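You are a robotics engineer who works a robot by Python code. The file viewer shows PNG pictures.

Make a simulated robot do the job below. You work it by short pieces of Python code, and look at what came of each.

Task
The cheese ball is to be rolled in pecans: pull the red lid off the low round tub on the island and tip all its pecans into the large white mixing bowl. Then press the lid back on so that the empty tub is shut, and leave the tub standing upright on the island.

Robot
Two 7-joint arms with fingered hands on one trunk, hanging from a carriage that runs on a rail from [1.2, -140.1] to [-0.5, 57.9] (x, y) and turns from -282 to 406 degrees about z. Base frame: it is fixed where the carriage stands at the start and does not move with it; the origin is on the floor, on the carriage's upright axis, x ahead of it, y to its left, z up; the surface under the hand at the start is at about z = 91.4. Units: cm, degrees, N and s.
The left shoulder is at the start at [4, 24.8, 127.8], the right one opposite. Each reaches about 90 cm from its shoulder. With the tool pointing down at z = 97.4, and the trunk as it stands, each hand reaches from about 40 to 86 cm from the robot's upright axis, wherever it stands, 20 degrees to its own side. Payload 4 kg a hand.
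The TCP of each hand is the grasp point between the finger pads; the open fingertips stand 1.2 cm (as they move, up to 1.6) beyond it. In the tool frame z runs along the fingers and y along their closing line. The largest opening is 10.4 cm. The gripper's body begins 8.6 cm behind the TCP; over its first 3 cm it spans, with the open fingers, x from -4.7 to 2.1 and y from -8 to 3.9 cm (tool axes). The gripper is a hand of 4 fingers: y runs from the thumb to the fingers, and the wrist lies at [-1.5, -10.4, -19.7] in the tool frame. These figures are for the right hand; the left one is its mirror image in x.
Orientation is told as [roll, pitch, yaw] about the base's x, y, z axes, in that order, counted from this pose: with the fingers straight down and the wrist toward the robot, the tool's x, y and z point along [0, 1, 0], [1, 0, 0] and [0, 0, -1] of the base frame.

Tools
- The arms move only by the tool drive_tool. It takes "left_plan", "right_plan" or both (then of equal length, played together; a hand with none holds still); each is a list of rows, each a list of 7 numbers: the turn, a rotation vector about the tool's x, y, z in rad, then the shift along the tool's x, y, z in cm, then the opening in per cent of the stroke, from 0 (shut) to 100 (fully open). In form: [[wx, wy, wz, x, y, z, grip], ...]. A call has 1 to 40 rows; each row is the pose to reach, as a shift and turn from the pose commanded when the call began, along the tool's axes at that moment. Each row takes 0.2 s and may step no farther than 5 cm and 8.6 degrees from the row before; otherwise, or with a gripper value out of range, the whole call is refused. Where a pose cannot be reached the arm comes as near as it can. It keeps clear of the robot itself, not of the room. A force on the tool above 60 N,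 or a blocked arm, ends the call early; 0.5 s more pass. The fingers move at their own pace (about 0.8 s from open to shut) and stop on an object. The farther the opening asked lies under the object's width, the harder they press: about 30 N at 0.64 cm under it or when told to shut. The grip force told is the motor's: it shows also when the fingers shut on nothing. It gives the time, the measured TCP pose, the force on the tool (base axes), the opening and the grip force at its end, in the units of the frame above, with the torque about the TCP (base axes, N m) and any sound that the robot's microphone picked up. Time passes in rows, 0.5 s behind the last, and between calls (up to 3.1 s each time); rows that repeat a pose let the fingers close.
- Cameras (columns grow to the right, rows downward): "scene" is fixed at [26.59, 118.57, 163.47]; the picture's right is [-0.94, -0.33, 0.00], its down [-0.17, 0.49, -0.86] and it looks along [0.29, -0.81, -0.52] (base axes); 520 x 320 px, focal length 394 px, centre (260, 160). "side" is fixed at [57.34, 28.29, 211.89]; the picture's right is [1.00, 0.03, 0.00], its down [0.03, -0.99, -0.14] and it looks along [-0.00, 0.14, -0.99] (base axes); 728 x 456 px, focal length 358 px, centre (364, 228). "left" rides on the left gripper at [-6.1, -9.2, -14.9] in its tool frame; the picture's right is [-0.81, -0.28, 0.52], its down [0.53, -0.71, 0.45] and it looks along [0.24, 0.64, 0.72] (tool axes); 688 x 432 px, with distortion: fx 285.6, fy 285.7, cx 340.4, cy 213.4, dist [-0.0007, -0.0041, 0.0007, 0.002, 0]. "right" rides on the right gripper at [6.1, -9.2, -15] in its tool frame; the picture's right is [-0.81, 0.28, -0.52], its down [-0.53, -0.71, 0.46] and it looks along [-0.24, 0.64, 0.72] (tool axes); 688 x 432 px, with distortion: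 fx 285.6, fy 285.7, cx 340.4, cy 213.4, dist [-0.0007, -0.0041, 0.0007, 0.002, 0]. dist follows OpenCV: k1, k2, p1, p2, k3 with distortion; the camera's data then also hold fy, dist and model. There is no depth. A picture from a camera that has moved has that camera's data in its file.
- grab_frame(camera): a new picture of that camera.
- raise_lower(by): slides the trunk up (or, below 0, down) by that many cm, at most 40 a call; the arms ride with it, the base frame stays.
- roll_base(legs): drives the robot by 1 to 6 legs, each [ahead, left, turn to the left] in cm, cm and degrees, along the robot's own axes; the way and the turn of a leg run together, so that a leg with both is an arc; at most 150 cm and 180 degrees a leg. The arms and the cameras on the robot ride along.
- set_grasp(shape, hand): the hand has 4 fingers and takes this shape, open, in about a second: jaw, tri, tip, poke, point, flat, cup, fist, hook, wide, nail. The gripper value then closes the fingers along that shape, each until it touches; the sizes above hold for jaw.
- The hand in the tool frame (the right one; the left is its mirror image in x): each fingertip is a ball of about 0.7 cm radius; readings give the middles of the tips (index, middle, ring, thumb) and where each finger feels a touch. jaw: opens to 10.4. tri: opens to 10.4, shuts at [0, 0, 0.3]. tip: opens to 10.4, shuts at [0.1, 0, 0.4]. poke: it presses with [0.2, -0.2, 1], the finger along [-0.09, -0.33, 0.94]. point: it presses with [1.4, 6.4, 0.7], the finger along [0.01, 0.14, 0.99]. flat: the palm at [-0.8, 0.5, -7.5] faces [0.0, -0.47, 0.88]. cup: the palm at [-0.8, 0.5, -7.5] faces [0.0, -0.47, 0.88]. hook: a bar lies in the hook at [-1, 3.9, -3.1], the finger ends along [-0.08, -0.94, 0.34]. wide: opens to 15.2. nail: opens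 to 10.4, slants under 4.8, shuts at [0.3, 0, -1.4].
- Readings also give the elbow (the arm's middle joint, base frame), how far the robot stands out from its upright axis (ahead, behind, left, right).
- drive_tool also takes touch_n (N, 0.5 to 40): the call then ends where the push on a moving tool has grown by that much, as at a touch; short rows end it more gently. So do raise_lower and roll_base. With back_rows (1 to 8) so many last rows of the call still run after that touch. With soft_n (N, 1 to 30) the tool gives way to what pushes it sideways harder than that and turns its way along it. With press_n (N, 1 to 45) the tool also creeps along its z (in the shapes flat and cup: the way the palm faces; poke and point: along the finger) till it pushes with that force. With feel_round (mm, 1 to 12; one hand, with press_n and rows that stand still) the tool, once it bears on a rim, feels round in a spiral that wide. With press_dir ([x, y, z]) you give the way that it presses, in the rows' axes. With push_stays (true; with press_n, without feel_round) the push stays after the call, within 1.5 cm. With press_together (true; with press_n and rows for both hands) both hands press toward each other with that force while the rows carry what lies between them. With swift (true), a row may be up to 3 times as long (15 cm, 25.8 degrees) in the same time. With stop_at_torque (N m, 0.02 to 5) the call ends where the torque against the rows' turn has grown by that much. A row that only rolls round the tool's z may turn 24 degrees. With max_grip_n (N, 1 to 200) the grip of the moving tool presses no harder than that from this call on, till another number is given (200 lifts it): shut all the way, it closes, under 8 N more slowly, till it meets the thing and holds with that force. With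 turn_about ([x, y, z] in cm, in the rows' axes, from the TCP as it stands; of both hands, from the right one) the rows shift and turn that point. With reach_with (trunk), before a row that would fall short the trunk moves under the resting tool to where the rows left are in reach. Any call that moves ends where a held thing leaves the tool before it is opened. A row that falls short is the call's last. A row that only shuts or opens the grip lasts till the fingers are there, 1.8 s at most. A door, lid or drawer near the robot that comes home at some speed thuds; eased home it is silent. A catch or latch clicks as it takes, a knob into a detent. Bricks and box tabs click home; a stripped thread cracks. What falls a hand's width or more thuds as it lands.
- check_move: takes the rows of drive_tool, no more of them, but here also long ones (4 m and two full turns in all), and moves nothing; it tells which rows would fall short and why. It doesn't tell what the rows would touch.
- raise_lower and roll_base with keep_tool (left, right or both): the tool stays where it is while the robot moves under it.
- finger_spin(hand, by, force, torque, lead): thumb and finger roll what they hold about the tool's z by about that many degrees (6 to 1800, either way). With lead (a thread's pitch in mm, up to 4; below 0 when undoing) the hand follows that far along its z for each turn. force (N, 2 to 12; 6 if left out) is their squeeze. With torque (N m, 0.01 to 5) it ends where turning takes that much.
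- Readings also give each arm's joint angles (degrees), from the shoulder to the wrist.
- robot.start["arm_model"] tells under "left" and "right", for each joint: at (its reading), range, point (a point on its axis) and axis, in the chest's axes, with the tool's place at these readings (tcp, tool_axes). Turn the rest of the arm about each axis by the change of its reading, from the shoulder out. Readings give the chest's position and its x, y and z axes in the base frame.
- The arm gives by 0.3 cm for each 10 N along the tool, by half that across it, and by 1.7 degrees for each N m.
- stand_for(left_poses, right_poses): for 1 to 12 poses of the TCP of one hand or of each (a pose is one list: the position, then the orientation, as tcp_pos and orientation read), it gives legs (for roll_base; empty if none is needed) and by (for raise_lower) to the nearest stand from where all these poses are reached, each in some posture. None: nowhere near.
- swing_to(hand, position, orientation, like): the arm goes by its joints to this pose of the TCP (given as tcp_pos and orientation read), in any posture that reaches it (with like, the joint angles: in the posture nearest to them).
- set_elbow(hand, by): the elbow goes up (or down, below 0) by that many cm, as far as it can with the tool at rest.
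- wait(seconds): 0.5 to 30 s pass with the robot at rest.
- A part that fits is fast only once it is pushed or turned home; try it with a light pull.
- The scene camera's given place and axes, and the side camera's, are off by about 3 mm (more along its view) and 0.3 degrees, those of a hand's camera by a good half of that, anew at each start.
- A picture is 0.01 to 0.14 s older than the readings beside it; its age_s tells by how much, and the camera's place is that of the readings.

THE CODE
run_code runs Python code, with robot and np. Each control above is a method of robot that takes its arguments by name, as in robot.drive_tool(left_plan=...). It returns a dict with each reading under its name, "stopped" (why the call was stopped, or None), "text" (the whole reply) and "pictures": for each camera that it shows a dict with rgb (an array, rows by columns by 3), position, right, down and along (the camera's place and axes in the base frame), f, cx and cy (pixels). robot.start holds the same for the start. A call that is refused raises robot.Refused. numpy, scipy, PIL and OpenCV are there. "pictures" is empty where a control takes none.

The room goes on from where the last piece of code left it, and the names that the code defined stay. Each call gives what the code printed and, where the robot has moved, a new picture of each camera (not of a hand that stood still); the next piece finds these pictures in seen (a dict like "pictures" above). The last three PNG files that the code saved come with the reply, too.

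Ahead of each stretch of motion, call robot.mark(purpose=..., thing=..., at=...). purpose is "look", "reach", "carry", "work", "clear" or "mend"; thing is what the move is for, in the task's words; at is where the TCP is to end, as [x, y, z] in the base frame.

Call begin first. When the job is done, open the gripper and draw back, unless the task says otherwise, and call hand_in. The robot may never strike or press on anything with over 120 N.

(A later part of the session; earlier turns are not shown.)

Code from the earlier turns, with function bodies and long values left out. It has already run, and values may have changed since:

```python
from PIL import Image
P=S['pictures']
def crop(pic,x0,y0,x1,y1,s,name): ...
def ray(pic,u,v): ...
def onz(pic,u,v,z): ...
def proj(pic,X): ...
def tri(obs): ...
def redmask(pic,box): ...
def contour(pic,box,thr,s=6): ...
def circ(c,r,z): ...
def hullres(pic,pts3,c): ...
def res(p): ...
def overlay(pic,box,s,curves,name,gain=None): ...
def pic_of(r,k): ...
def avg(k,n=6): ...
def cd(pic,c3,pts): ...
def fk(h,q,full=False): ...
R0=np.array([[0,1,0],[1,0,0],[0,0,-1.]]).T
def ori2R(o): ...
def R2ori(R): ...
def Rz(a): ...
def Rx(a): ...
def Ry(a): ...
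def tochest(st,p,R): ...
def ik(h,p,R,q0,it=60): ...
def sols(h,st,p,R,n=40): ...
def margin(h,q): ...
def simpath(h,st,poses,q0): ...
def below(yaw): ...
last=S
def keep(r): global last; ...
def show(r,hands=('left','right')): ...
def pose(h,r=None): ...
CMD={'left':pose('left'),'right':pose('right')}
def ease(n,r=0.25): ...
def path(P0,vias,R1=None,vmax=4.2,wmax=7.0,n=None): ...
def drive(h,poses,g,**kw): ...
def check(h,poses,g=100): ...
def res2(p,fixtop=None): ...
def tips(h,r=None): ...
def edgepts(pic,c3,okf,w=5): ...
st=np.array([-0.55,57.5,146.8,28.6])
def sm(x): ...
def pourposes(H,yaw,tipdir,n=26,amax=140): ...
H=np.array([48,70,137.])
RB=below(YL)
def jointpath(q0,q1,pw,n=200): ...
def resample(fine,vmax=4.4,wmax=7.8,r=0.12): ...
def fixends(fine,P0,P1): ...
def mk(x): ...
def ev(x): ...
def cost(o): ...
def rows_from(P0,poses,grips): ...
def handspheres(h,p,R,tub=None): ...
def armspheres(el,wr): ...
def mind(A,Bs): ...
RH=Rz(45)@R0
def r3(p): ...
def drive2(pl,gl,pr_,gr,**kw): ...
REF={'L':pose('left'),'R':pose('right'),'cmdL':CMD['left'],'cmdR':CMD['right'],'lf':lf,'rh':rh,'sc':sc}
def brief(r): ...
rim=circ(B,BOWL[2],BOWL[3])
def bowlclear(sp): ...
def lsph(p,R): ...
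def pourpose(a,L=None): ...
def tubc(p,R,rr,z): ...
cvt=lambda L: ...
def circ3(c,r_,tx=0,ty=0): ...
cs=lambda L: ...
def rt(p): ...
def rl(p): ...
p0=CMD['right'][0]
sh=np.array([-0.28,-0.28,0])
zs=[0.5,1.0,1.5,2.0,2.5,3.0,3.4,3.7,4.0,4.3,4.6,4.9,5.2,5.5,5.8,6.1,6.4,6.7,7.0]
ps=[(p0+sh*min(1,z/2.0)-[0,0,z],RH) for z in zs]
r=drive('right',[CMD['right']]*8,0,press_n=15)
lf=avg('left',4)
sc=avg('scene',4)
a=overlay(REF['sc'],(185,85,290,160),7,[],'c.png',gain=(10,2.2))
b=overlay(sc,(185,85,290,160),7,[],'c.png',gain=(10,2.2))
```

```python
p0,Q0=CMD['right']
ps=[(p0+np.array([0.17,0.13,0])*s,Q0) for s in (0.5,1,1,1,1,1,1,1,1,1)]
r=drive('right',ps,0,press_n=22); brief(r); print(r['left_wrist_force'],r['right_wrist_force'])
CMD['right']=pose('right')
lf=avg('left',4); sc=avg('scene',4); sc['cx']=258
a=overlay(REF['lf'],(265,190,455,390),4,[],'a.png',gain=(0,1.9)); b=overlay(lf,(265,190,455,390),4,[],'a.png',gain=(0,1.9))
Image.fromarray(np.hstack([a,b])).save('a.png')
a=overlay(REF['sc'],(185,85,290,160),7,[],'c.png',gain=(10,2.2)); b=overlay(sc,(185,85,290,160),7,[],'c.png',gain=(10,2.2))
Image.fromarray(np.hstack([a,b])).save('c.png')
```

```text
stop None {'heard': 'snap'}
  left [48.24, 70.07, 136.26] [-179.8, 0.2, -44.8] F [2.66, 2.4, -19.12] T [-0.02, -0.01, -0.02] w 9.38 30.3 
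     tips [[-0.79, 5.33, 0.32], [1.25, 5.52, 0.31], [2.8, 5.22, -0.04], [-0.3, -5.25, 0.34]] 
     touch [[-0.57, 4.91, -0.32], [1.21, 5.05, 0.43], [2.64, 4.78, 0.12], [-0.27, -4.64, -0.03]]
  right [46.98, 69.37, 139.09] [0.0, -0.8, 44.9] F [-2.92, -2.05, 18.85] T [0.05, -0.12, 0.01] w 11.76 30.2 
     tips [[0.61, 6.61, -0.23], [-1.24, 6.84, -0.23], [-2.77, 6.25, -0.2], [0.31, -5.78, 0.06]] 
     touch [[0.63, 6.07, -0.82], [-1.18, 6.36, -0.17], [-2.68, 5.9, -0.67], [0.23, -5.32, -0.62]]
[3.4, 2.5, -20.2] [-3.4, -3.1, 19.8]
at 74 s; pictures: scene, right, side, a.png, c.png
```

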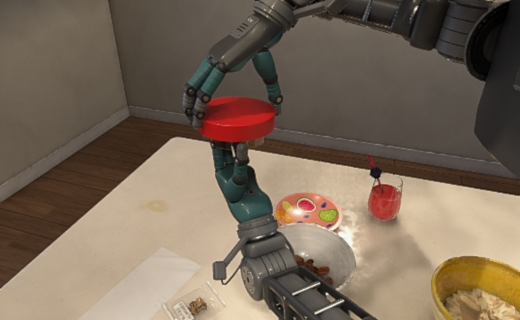

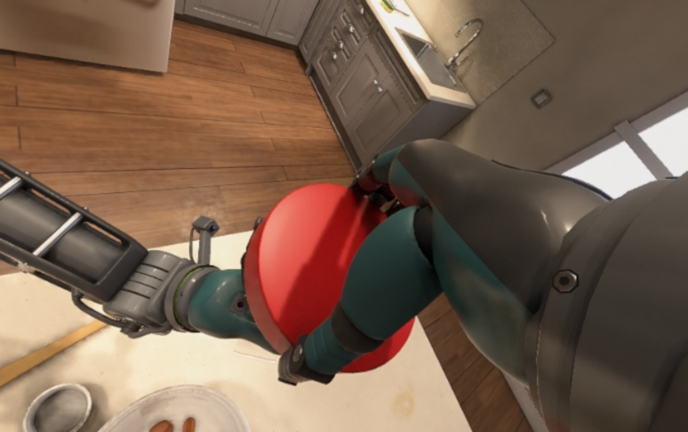

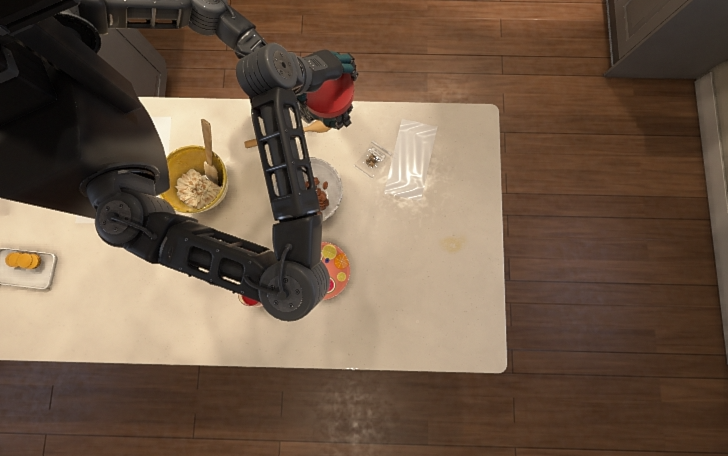

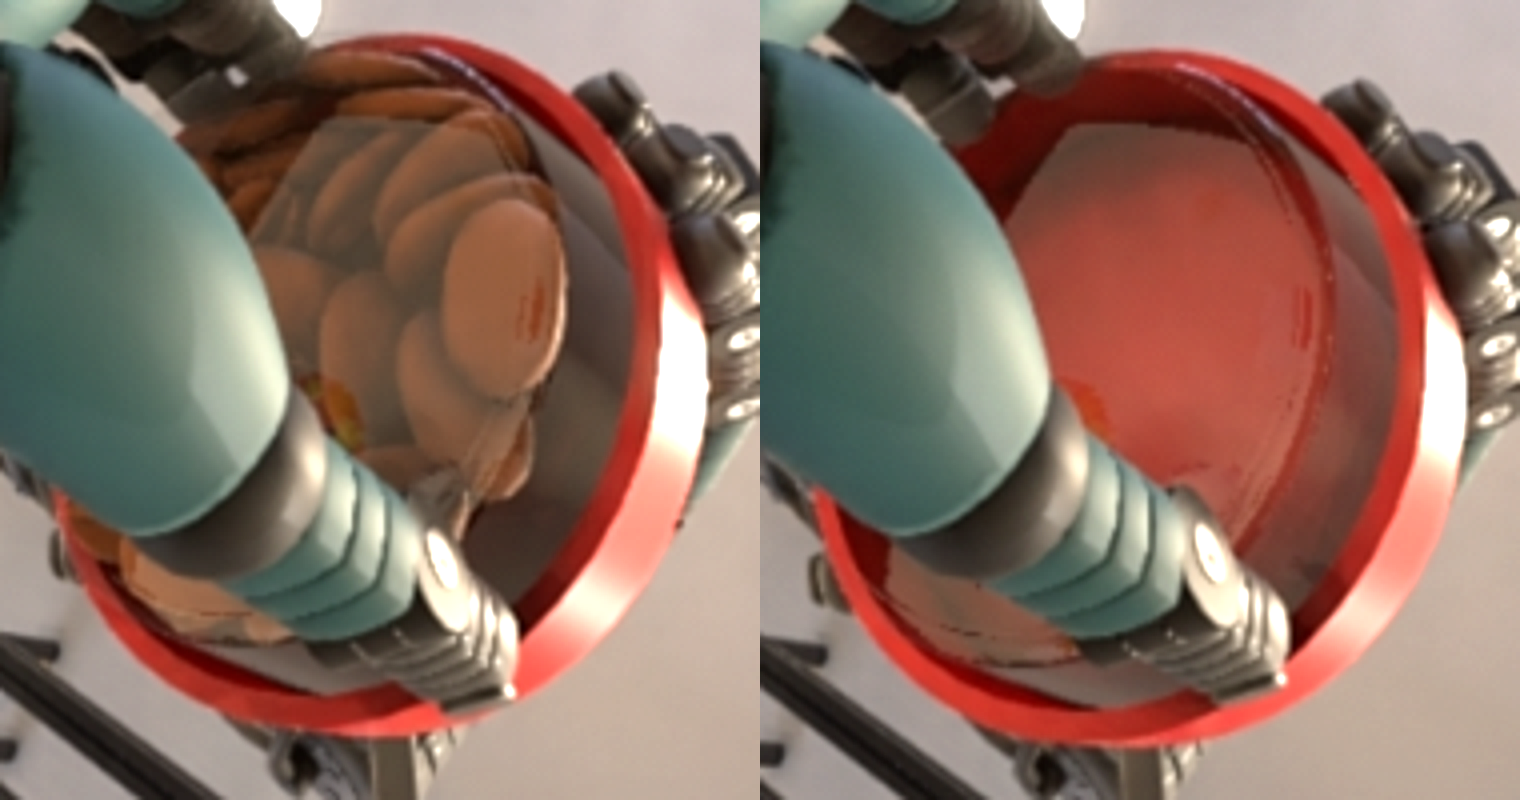

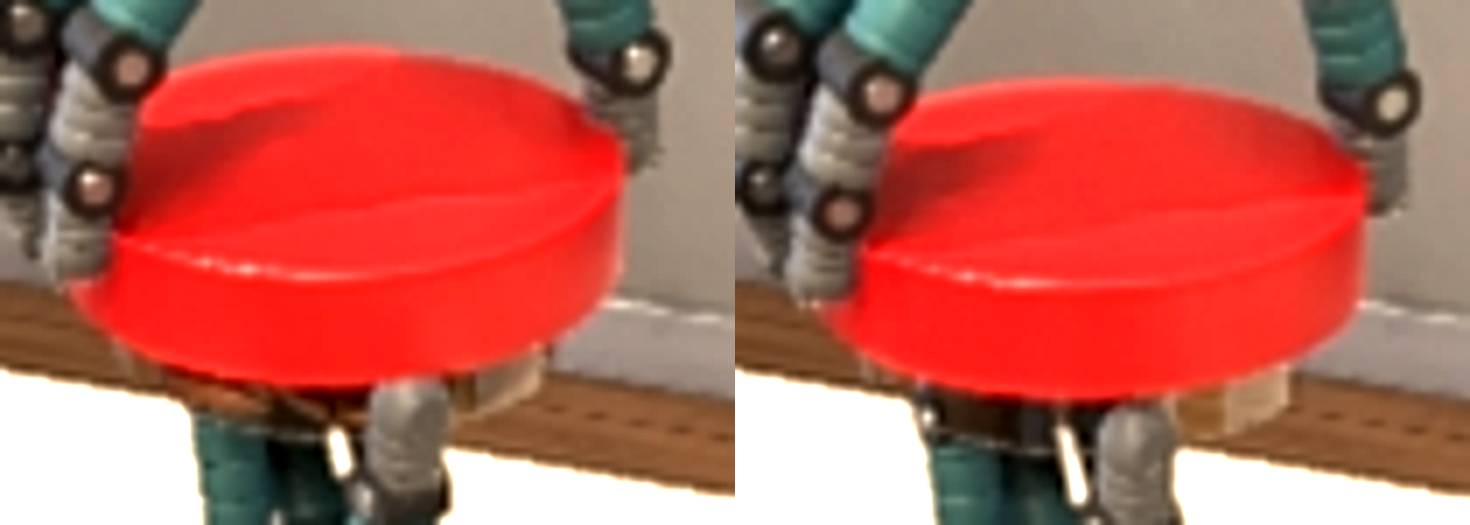

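```python
robot.mark(purpose='work',thing='red lid: ease off and try it with a light pull',at=[46.9,69.3,140.5])
p0,Q0=CMD['right']
ps=[(p0+np.array([-0.1,-0.08,1.5])*s,Q0) for s in (0.2,0.45,0.7,0.9,1,1,1)]
r=drive('right',ps,0); brief(r); print(r['left_wrist_force'],r['right_wrist_force'])
```

```text
stop None {}
  left [48.17, 70.0, 136.85] [-179.7, 0.0, -45.0] F [1.31, 0.56, -6.55] T [0.01, 0.05, 0.02] w 9.38 30.1 
     tips [[-0.7, 5.34, 0.43], [1.25, 5.52, 0.31], [3.0, 5.15, 0.02], [-0.3, -5.25, 0.34]] 
     touch [[-0.54, 4.84, -0.18], [1.22, 5.14, 0.4], [2.56, 4.79, 0.08], [-0.22, -4.76, 0.17]]
  right [46.83, 69.22, 139.9] [0.0, -0.3, 45.0] F [-1.1, -0.28, 5.7] T [0.04, -0.03, 0.0] w 11.76 29.5 
     tips [[0.61, 6.61, -0.23], [-1.24, 6.84, -0.23], [-2.77, 6.25, -0.2], [0.38, -5.85, 0.07]] 
     touch [[0.61, 6.1, -0.78], [-1.16, 6.24, -0.21], [-2.63, 5.95, -0.5], [0.26, -5.31, -0.48]]
[0.8, -0.1, -6.1] [-1.5, -1.1, 7.2]
at 75 s; pictures: scene, right, left, side
```

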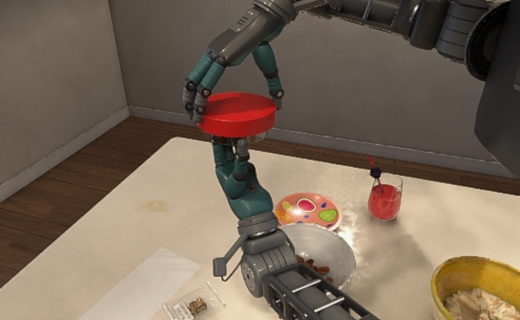

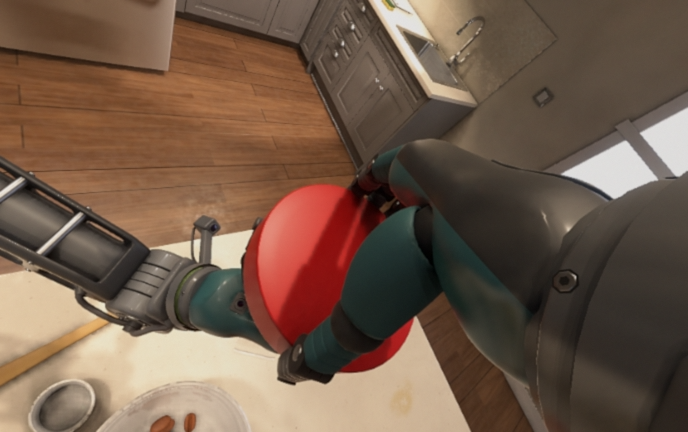

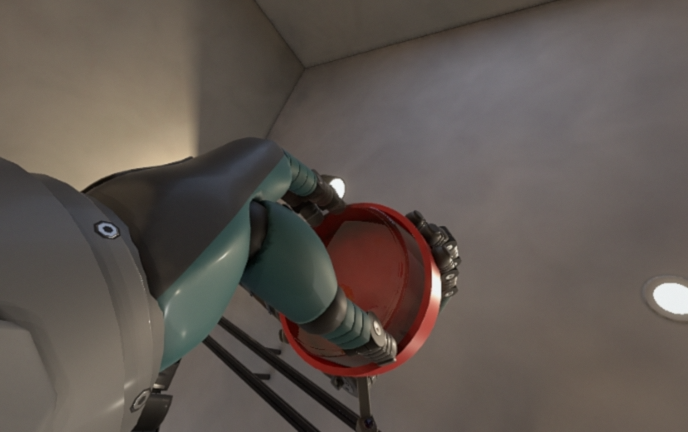

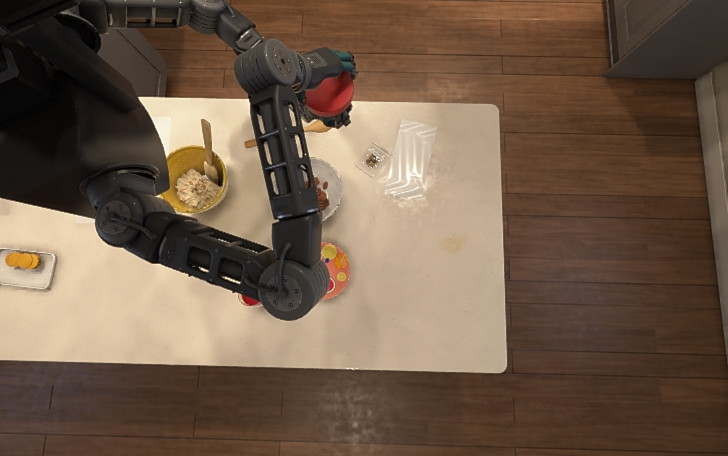

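```python
p0,Q0=CMD['right']
ps=[(p0+np.array([-0.05,0,1.0])*s,Q0) for s in (0.3,0.6,0.85,1,1,1,1)]
r=drive('right',ps,0); brief(r); print(r['left_wrist_force'],r['right_wrist_force'])
```

```text
stop None {}
  left [48.16, 70.02, 137.12] [-179.8, -0.2, -45.1] F [-0.62, -0.53, 4.64] T [-0.07, 0.07, -0.04] w 9.37 29.6 
     tips [[-0.7, 5.34, 0.43], [1.26, 5.52, 0.33], [2.93, 5.2, 0.01], [-0.35, -5.12, 0.45]] 
     touch [[-0.67, 4.87, -0.26], [1.21, 5.14, 0.45], [2.68, 4.8, 0.1], [-0.33, -4.66, 0.16]]
  right [46.97, 69.15, 140.5] [0.0, 0.0, 44.9] F [0.05, 0.66, -4.9] T [0.0, -0.03, 0.05] w 10.53 29.9 
     tips [[0.61, 6.61, -0.23], [-1.24, 6.84, -0.23], [-2.77, 6.25, -0.2], [0.38, -5.85, 0.07]] 
     touch [[0.57, 6.17, -0.74], [-1.23, 6.27, -0.05], [-2.68, 5.82, -0.41], [0.36, -5.26, -0.37]]
[0.7, -1.2, 4.5] [1.2, 0.0, -4.2]
at 77 s; pictures: scene, right, left, side
```

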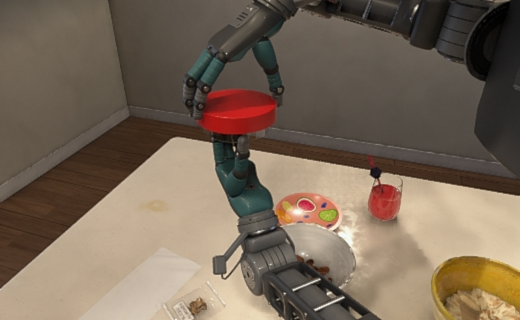

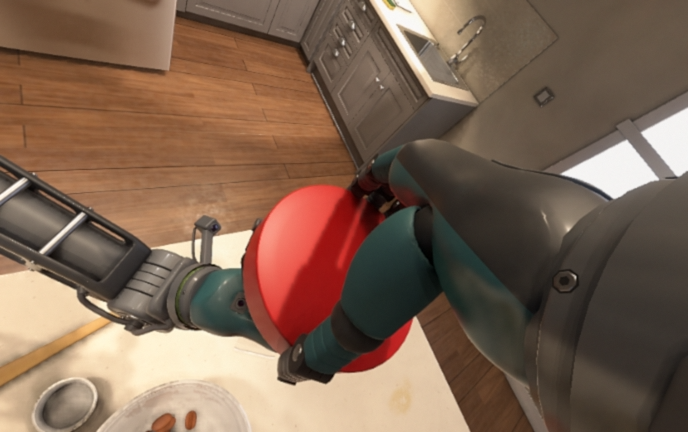

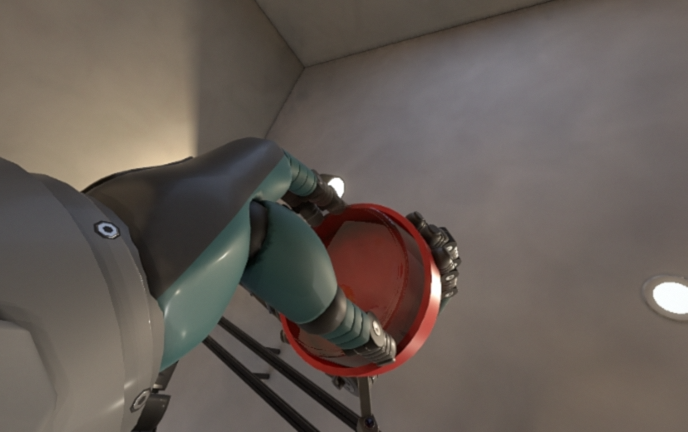

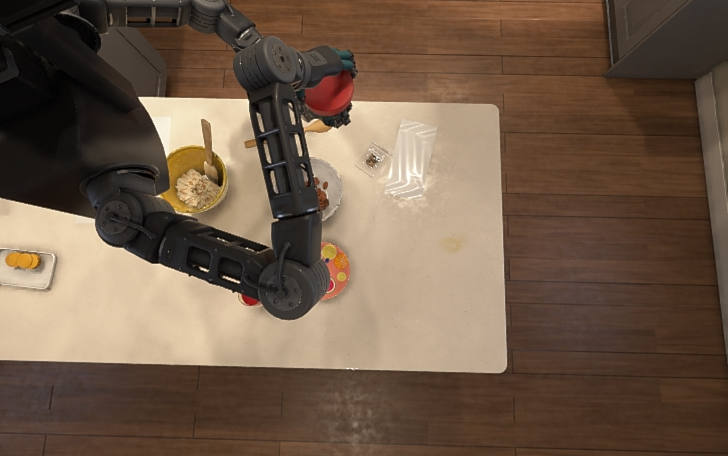

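```python
robot.mark(purpose='clear',thing='body of the tub',at=[39,82,132])
pR,QR=CMD['right']
ret=path(CMD['left'],[H+[0,0,-3.2],H+[-3,4,-5],[39,82,132]],RB,vmax=3.2)
pl=[CMD['left']]*4+ret
pr_=[(pR-[0,0,0.2],QR)]+[(pR-[0,0,0.4],QR)]*(len(pl)-1)
gl=[0,75,88,88]+[88]*len(ret)
print([p.round(1).tolist() for p,_ in ret],check('left',pl,88)[:60])
r=drive2(pl,gl,pr_,0); brief(r); print(r['left_elbow'])
sc=avg('scene',6); sc['cx']=257.5; lf=avg('left',4); rh=avg('right',4)
overlay(sc,(180,70,300,170),9,[],'c.png',gain=(0,1.8))
```

```text
[[48.1, 69.9, 136.1], [48.1, 69.9, 134.2], [47.1, 71.2, 132.6], [45.4, 73.5, 132.1], [43.6, 75.8, 131.9], [42.0, 78.0, 131.8], [40.5, 80.0, 131.9], [39.4, 81.4, 132.0], [39.0, 82.0, 132.0]] every row is in reach
left fingertips at the last pose, as n
stop None {}
  left [39.12, 81.89, 131.86] [-179.8, 0.3, -45.0] F [-0.7, 0.0, -0.8] T [-0.01, 0.02, 0.01] w 13.33 0.0 
     tips [[-0.63, 7.38, -0.63], [1.05, 7.38, -0.57], [2.79, 7.5, -0.87], [-0.08, -7.41, -0.67]] 
     touch None
  right [46.84, 69.18, 140.17] [0.0, 0.0, 44.8] F [-0.4, 0.6, 0.2] T [0.03, 0.0, 0.02] w 11.71 30.3 
     tips [[0.56, 6.51, -0.22], [-1.27, 6.66, -0.09], [-2.79, 6.15, -0.05], [0.49, -5.84, 0.13]] 
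     touch [[0.56, 6.1, -0.6], [-1.22, 6.32, -0.06], [-2.65, 5.86, -0.42], [0.33, -5.42, -0.4]]
[4.49, 104.99, 129.44]
at 81 s; pictures: scene, right, left, side, c.png
```

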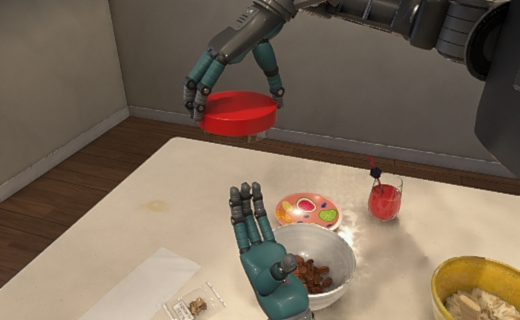

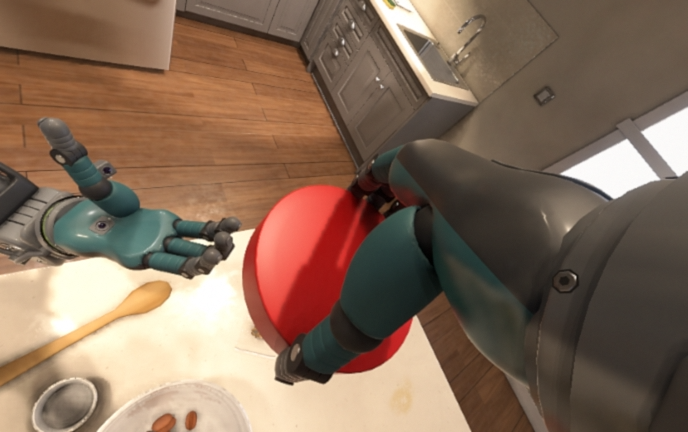

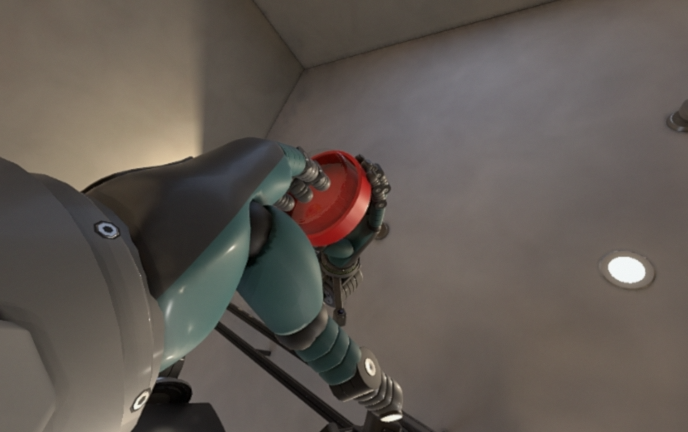

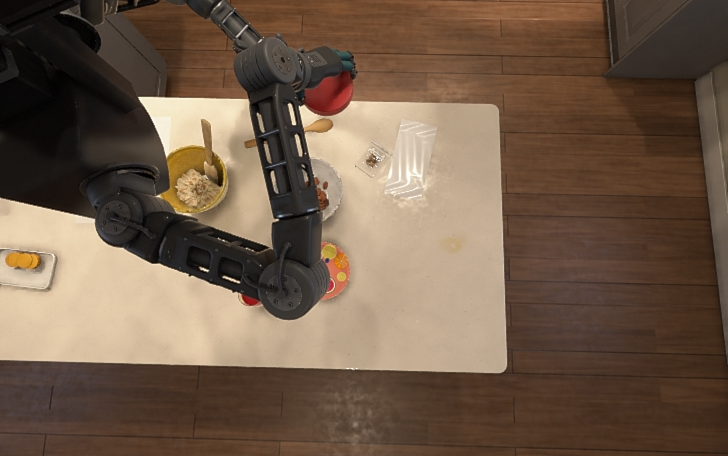

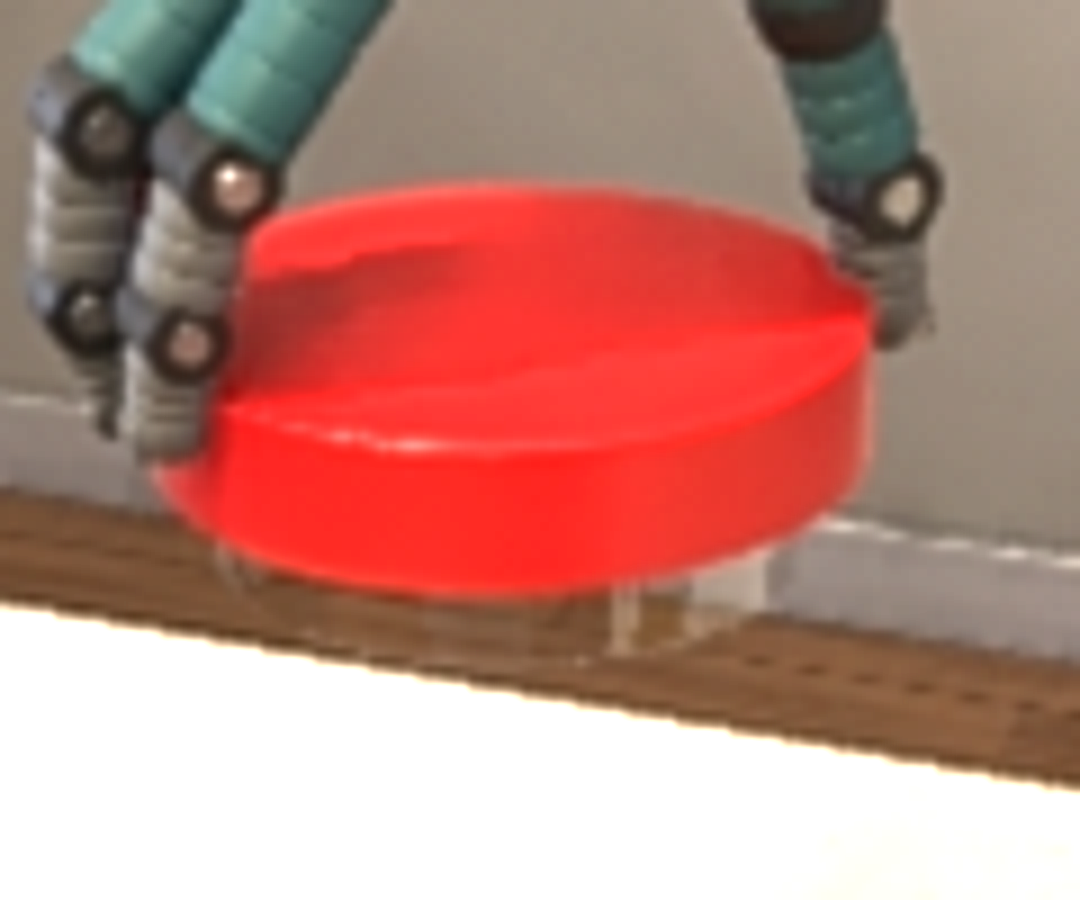

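```python
CMD['right']=pose('right')
RD=Rz(30)@R0; D=np.array([68,45.0])
ps=path(CMD['right'],[[58,58,128],[66.5,47,108],np.r_[D,96.6]],RD,vmax=4.0)
o=simpath('right',st,ps,last['right_joint angles'])
Ls=handspheres('left',*pose('left'))
for (p,R),x in list(zip(ps,o))[::3]+[(ps[-1],o[-1])]:
    sp=handspheres('right',p,R,tub=[-.55,.28,1.5])+armspheres(x[2],x[3])
    print(p.round(1),round(x[1],2),'left',round(mind(sp,Ls),1),'bowl',round(mind(sp,[(c,0.3) for c in rim[::4]]),1),'skewer',round(mind(sp,[(np.array([29,27,110]),3)]),1),x[0].round(),x[2].round())
t=check('right',ps+[(np.r_[D,94.5],RD)],0); print(t[:80])
if t.startswith('every'):
    robot.mark(purpose='carry',thing='shut empty tub, onto the island',at=[68,45,95.0])
    r=drive('right',ps,0)
    if r['stopped'] is None:
        r=drive('right',[(np.r_[D,z],RD) for z in np.arange(96.3,94.3,-0.25)],0,touch_n=3)
    brief(r)
```

```text
[ 47.2  68.8 139.8] 0.01 left 4.9 bowl 34.6 skewer 35.4 [  97.   53.  -75.  125. -106.   83. -124.] [ 45.  27. 150.]
[ 51.2  65.  135.9] 0.0 left 7.2 bowl 30.7 skewer 33.2 [  92.   62.  -77.  126. -109.   77. -129.] [ 44.  22. 148.]
[ 57.4  58.7 128.9] 0.0 left 15.3 bowl 24.2 skewer 30.9 [  85.   73.  -81.  123. -114.   65. -137.] [ 40.  17. 146.]
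[ 62.3  52.7 120.6] 0.0 left 21.5 bowl 18.1 skewer 28.5 [  77.   79.  -86.  116. -118.   52. -142.] [ 38.  15. 145.]
[ 65.8  48.  111. ] 0.0 left 25.9 bowl 14.2 skewer 25.0 [  69.   78.  -92.  105. -123.   38. -142.] [ 38.  15. 143.]
[ 67.5  45.6 101. ] 0.0 left 30.0 bowl 14.3 skewer 20.8 [  61.   71.  -95.   91. -132.   26. -134.] [ 39.  17. 140.]
[68.  45.  96.6] 0.01 left 32.2 bowl 12.6 skewer 19.0 [  57.   67.  -95.   84. -137.   22. -129.] [ 40.  19. 138.]
[68.  45.  96.6] 0.01 left 32.2 bowl 12.6 skewer 19.0 [  57.   67.  -95.   84. -137.   22. -129.] [ 40.  19. 138.]
every row is in reach
right fingertips at the last pose, as now bent (base frame
stop stopped in row 8 (right hand): the force on the tool changed by as much as was asked; the commanded pose now lies on the row's line, as far along as the tool got {}
  left [39.16, 81.87, 131.87] [-179.8, 0.2, -45.0] F [0.3, 0.0, 0.5] T [0.02, 0.01, 0.02] w 13.33 0.1 
     tips [[-0.63, 7.38, -0.63], [1.05, 7.38, -0.57], [2.79, 7.5, -0.87], [-0.08, -7.41, -0.67]] 
     touch None
  right [68.19, 44.99, 95.1] [0.0, 0.2, 30.3] F [-0.5, -0.7, 0.7] T [-0.01, 0.03, -0.01] w 10.49 30.1 
     tips [[0.57, 6.66, -0.2], [-1.2, 6.8, -0.21], [-2.8, 6.38, -0.18], [0.39, -5.69, 0.06]] 
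     touch [[0.51, 6.21, -0.66], [-1.19, 6.39, -0.21], [-2.71, 5.89, -0.54], [0.35, -5.29, -0.41]]
at 87 s; pictures: scene, right, side
```

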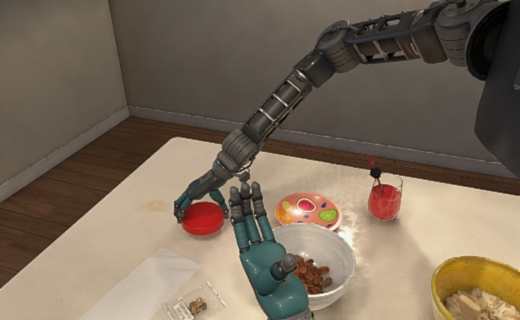

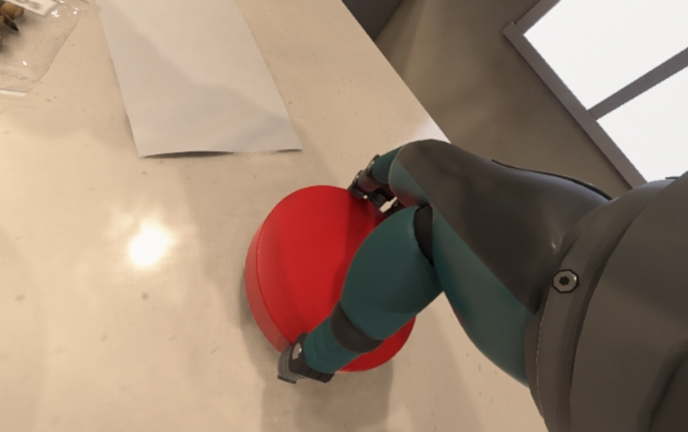

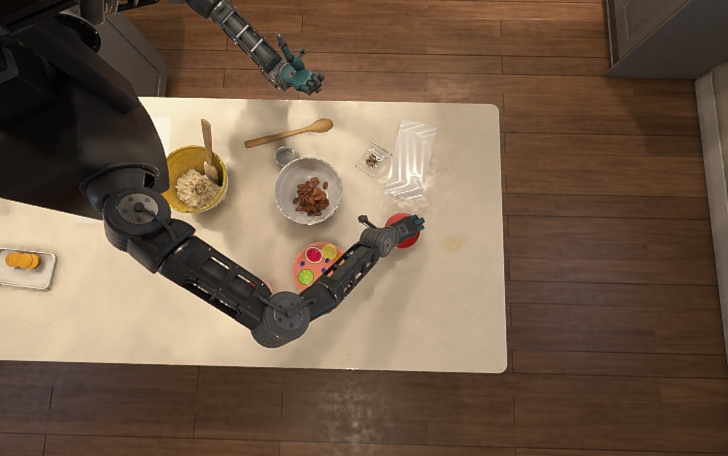

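```python
robot.mark(purpose='clear',thing='shut tub',at=[63,36,116])
p0,Q0=CMD['right']
up=path(CMD['right'],[p0+[0,0,5],p0+[-2,-3,14],[63,36,116]],Q0,vmax=3.8)
ps=[CMD['right']]*3+up
print(check('right',ps,92)[:40])
r=drive('right',ps,[82,90,92]+[92]*len(up)); brief(r)
sd=avg('side',6); sc=avg('scene',6); rh=avg('right',4)
a=overlay(P['side'],(150,95,510,375),2,[],'a.png'); b=overlay(sd,(150,95,510,375),2,[],'a.png')
Image.fromarray(np.hstack([a,b])).save('a.png')
overlay(sd,(240,110,450,270),6,[],'b.png')
overlay(sc,(160,180,370,320),6,[],'c.png')
```

```text
every row is in reach
right fingertips a
stop None {}
  left [39.16, 81.9, 131.88] [-179.7, 0.1, -45.0] F [-0.4, 0.4, -0.1] T [-0.02, -0.02, -0.03] w 13.33 0.0 
     tips [[-0.63, 7.38, -0.63], [1.05, 7.38, -0.57], [2.79, 7.5, -0.87], [-0.08, -7.41, -0.67]] 
     touch None
  right [62.78, 36.24, 115.68] [0.0, 0.0, 30.3] F [-0.6, -0.8, 0.3] T [-0.02, -0.04, -0.02] w 13.92 0.1 
     tips [[0.55, 7.63, -0.88], [-1.14, 7.67, -0.68], [-2.83, 7.71, -1.16], [-0.07, -7.74, -0.95]] 
     touch None
at 90 s; pictures: scene, right, side, a.png, b.png, c.png
```

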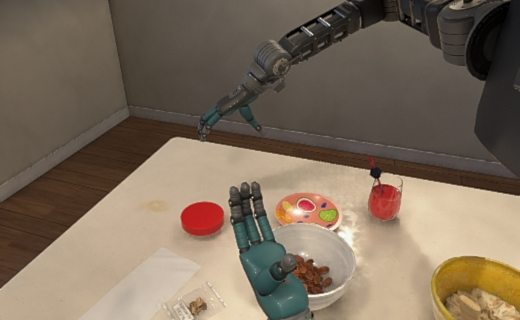

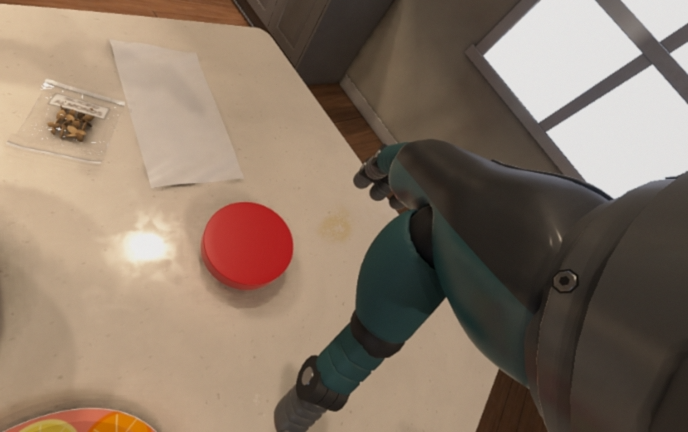

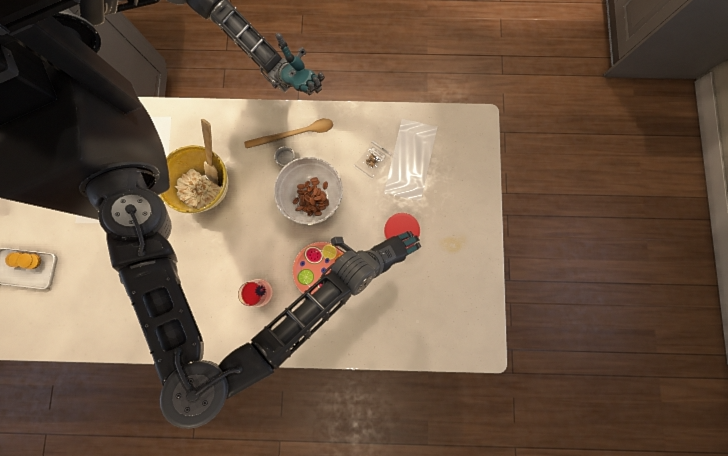

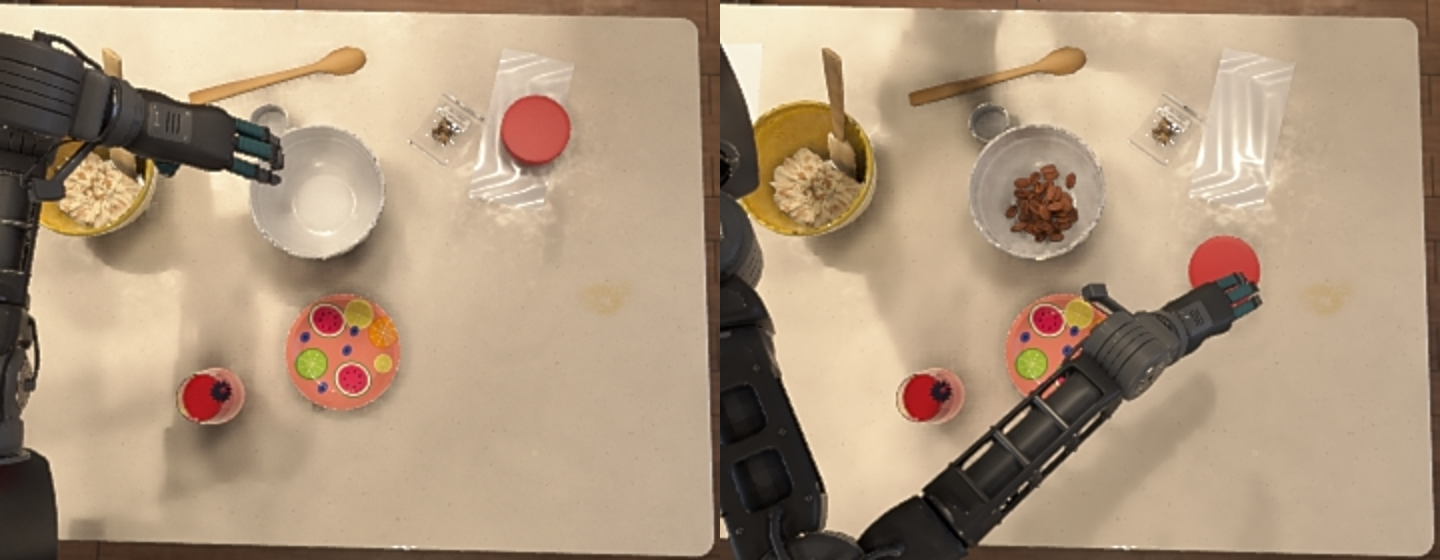

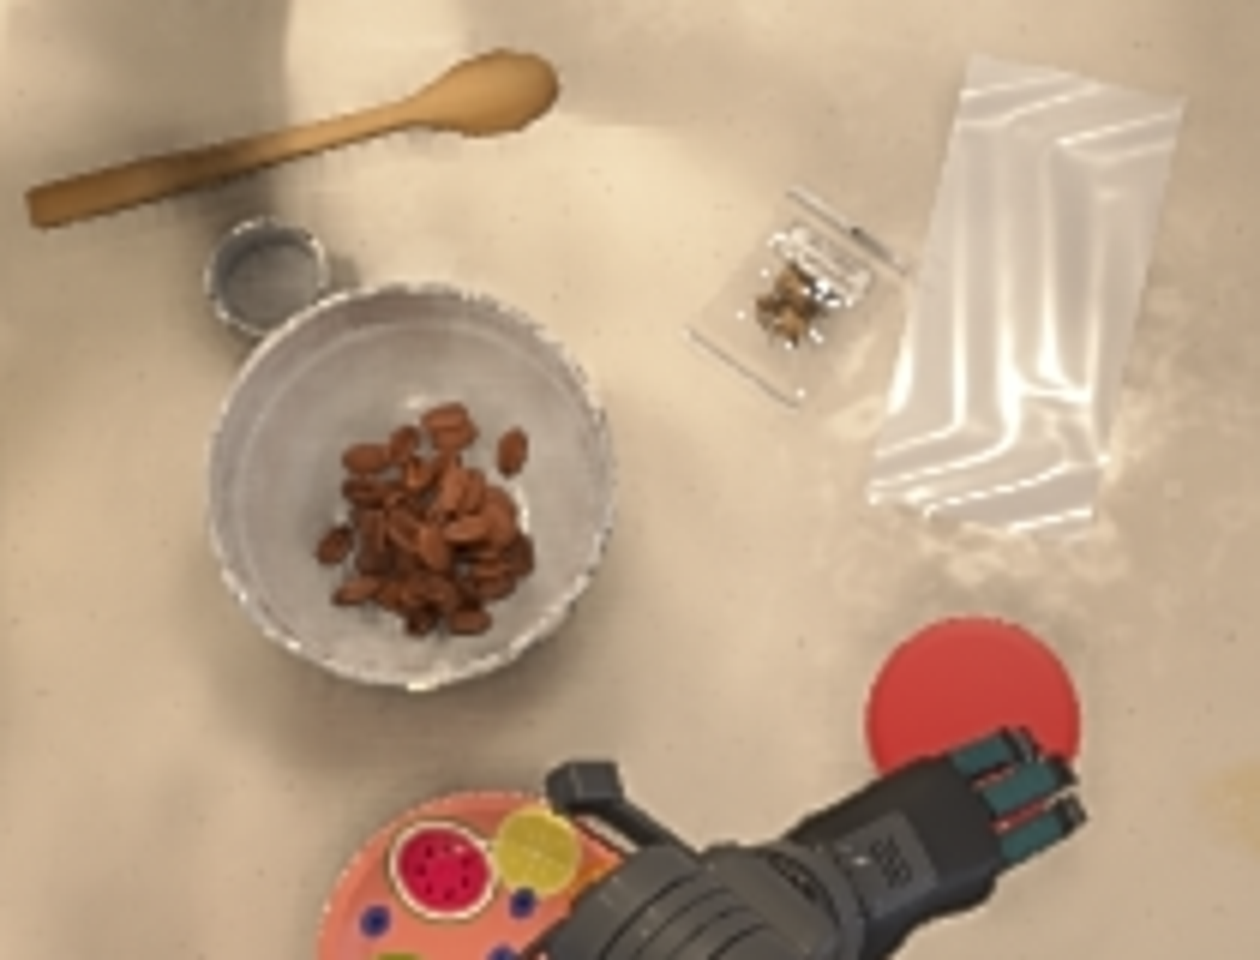

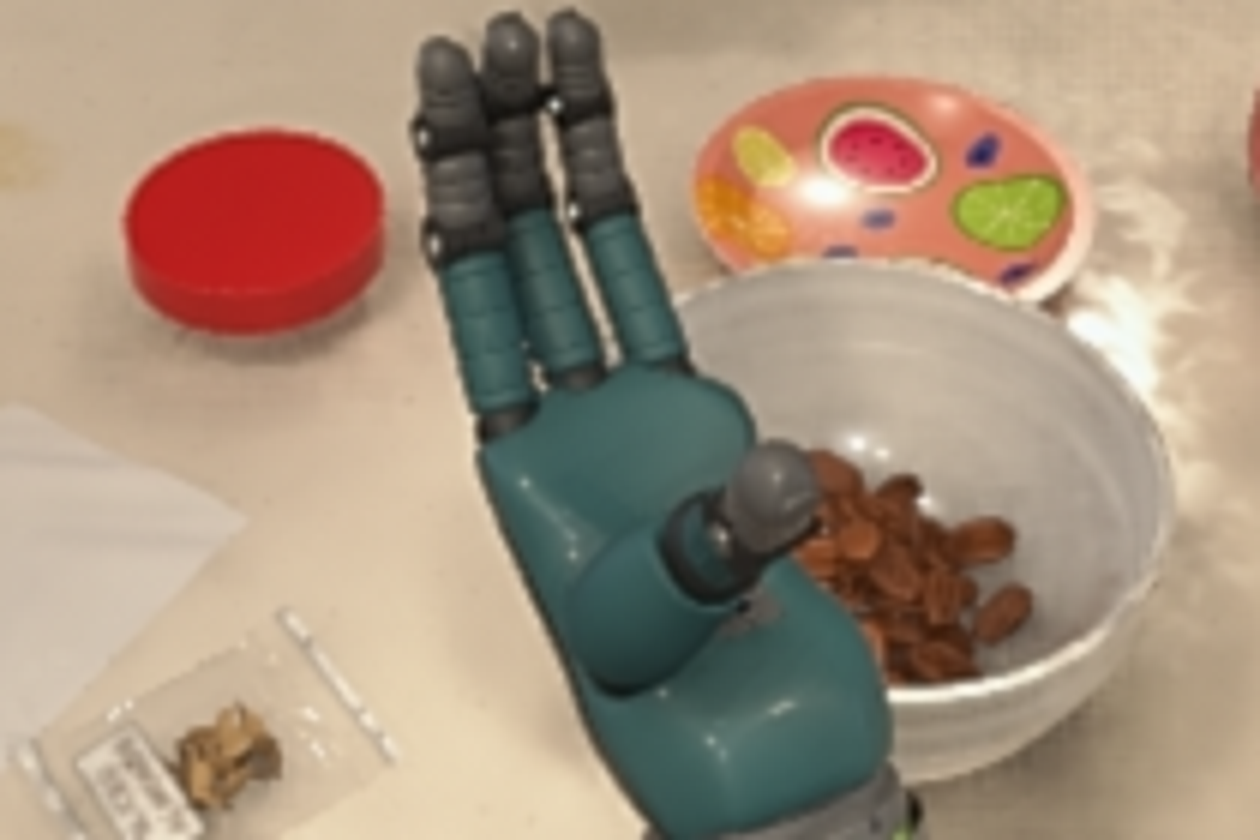

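Request:
hand_in()

```text
Handed in.
```

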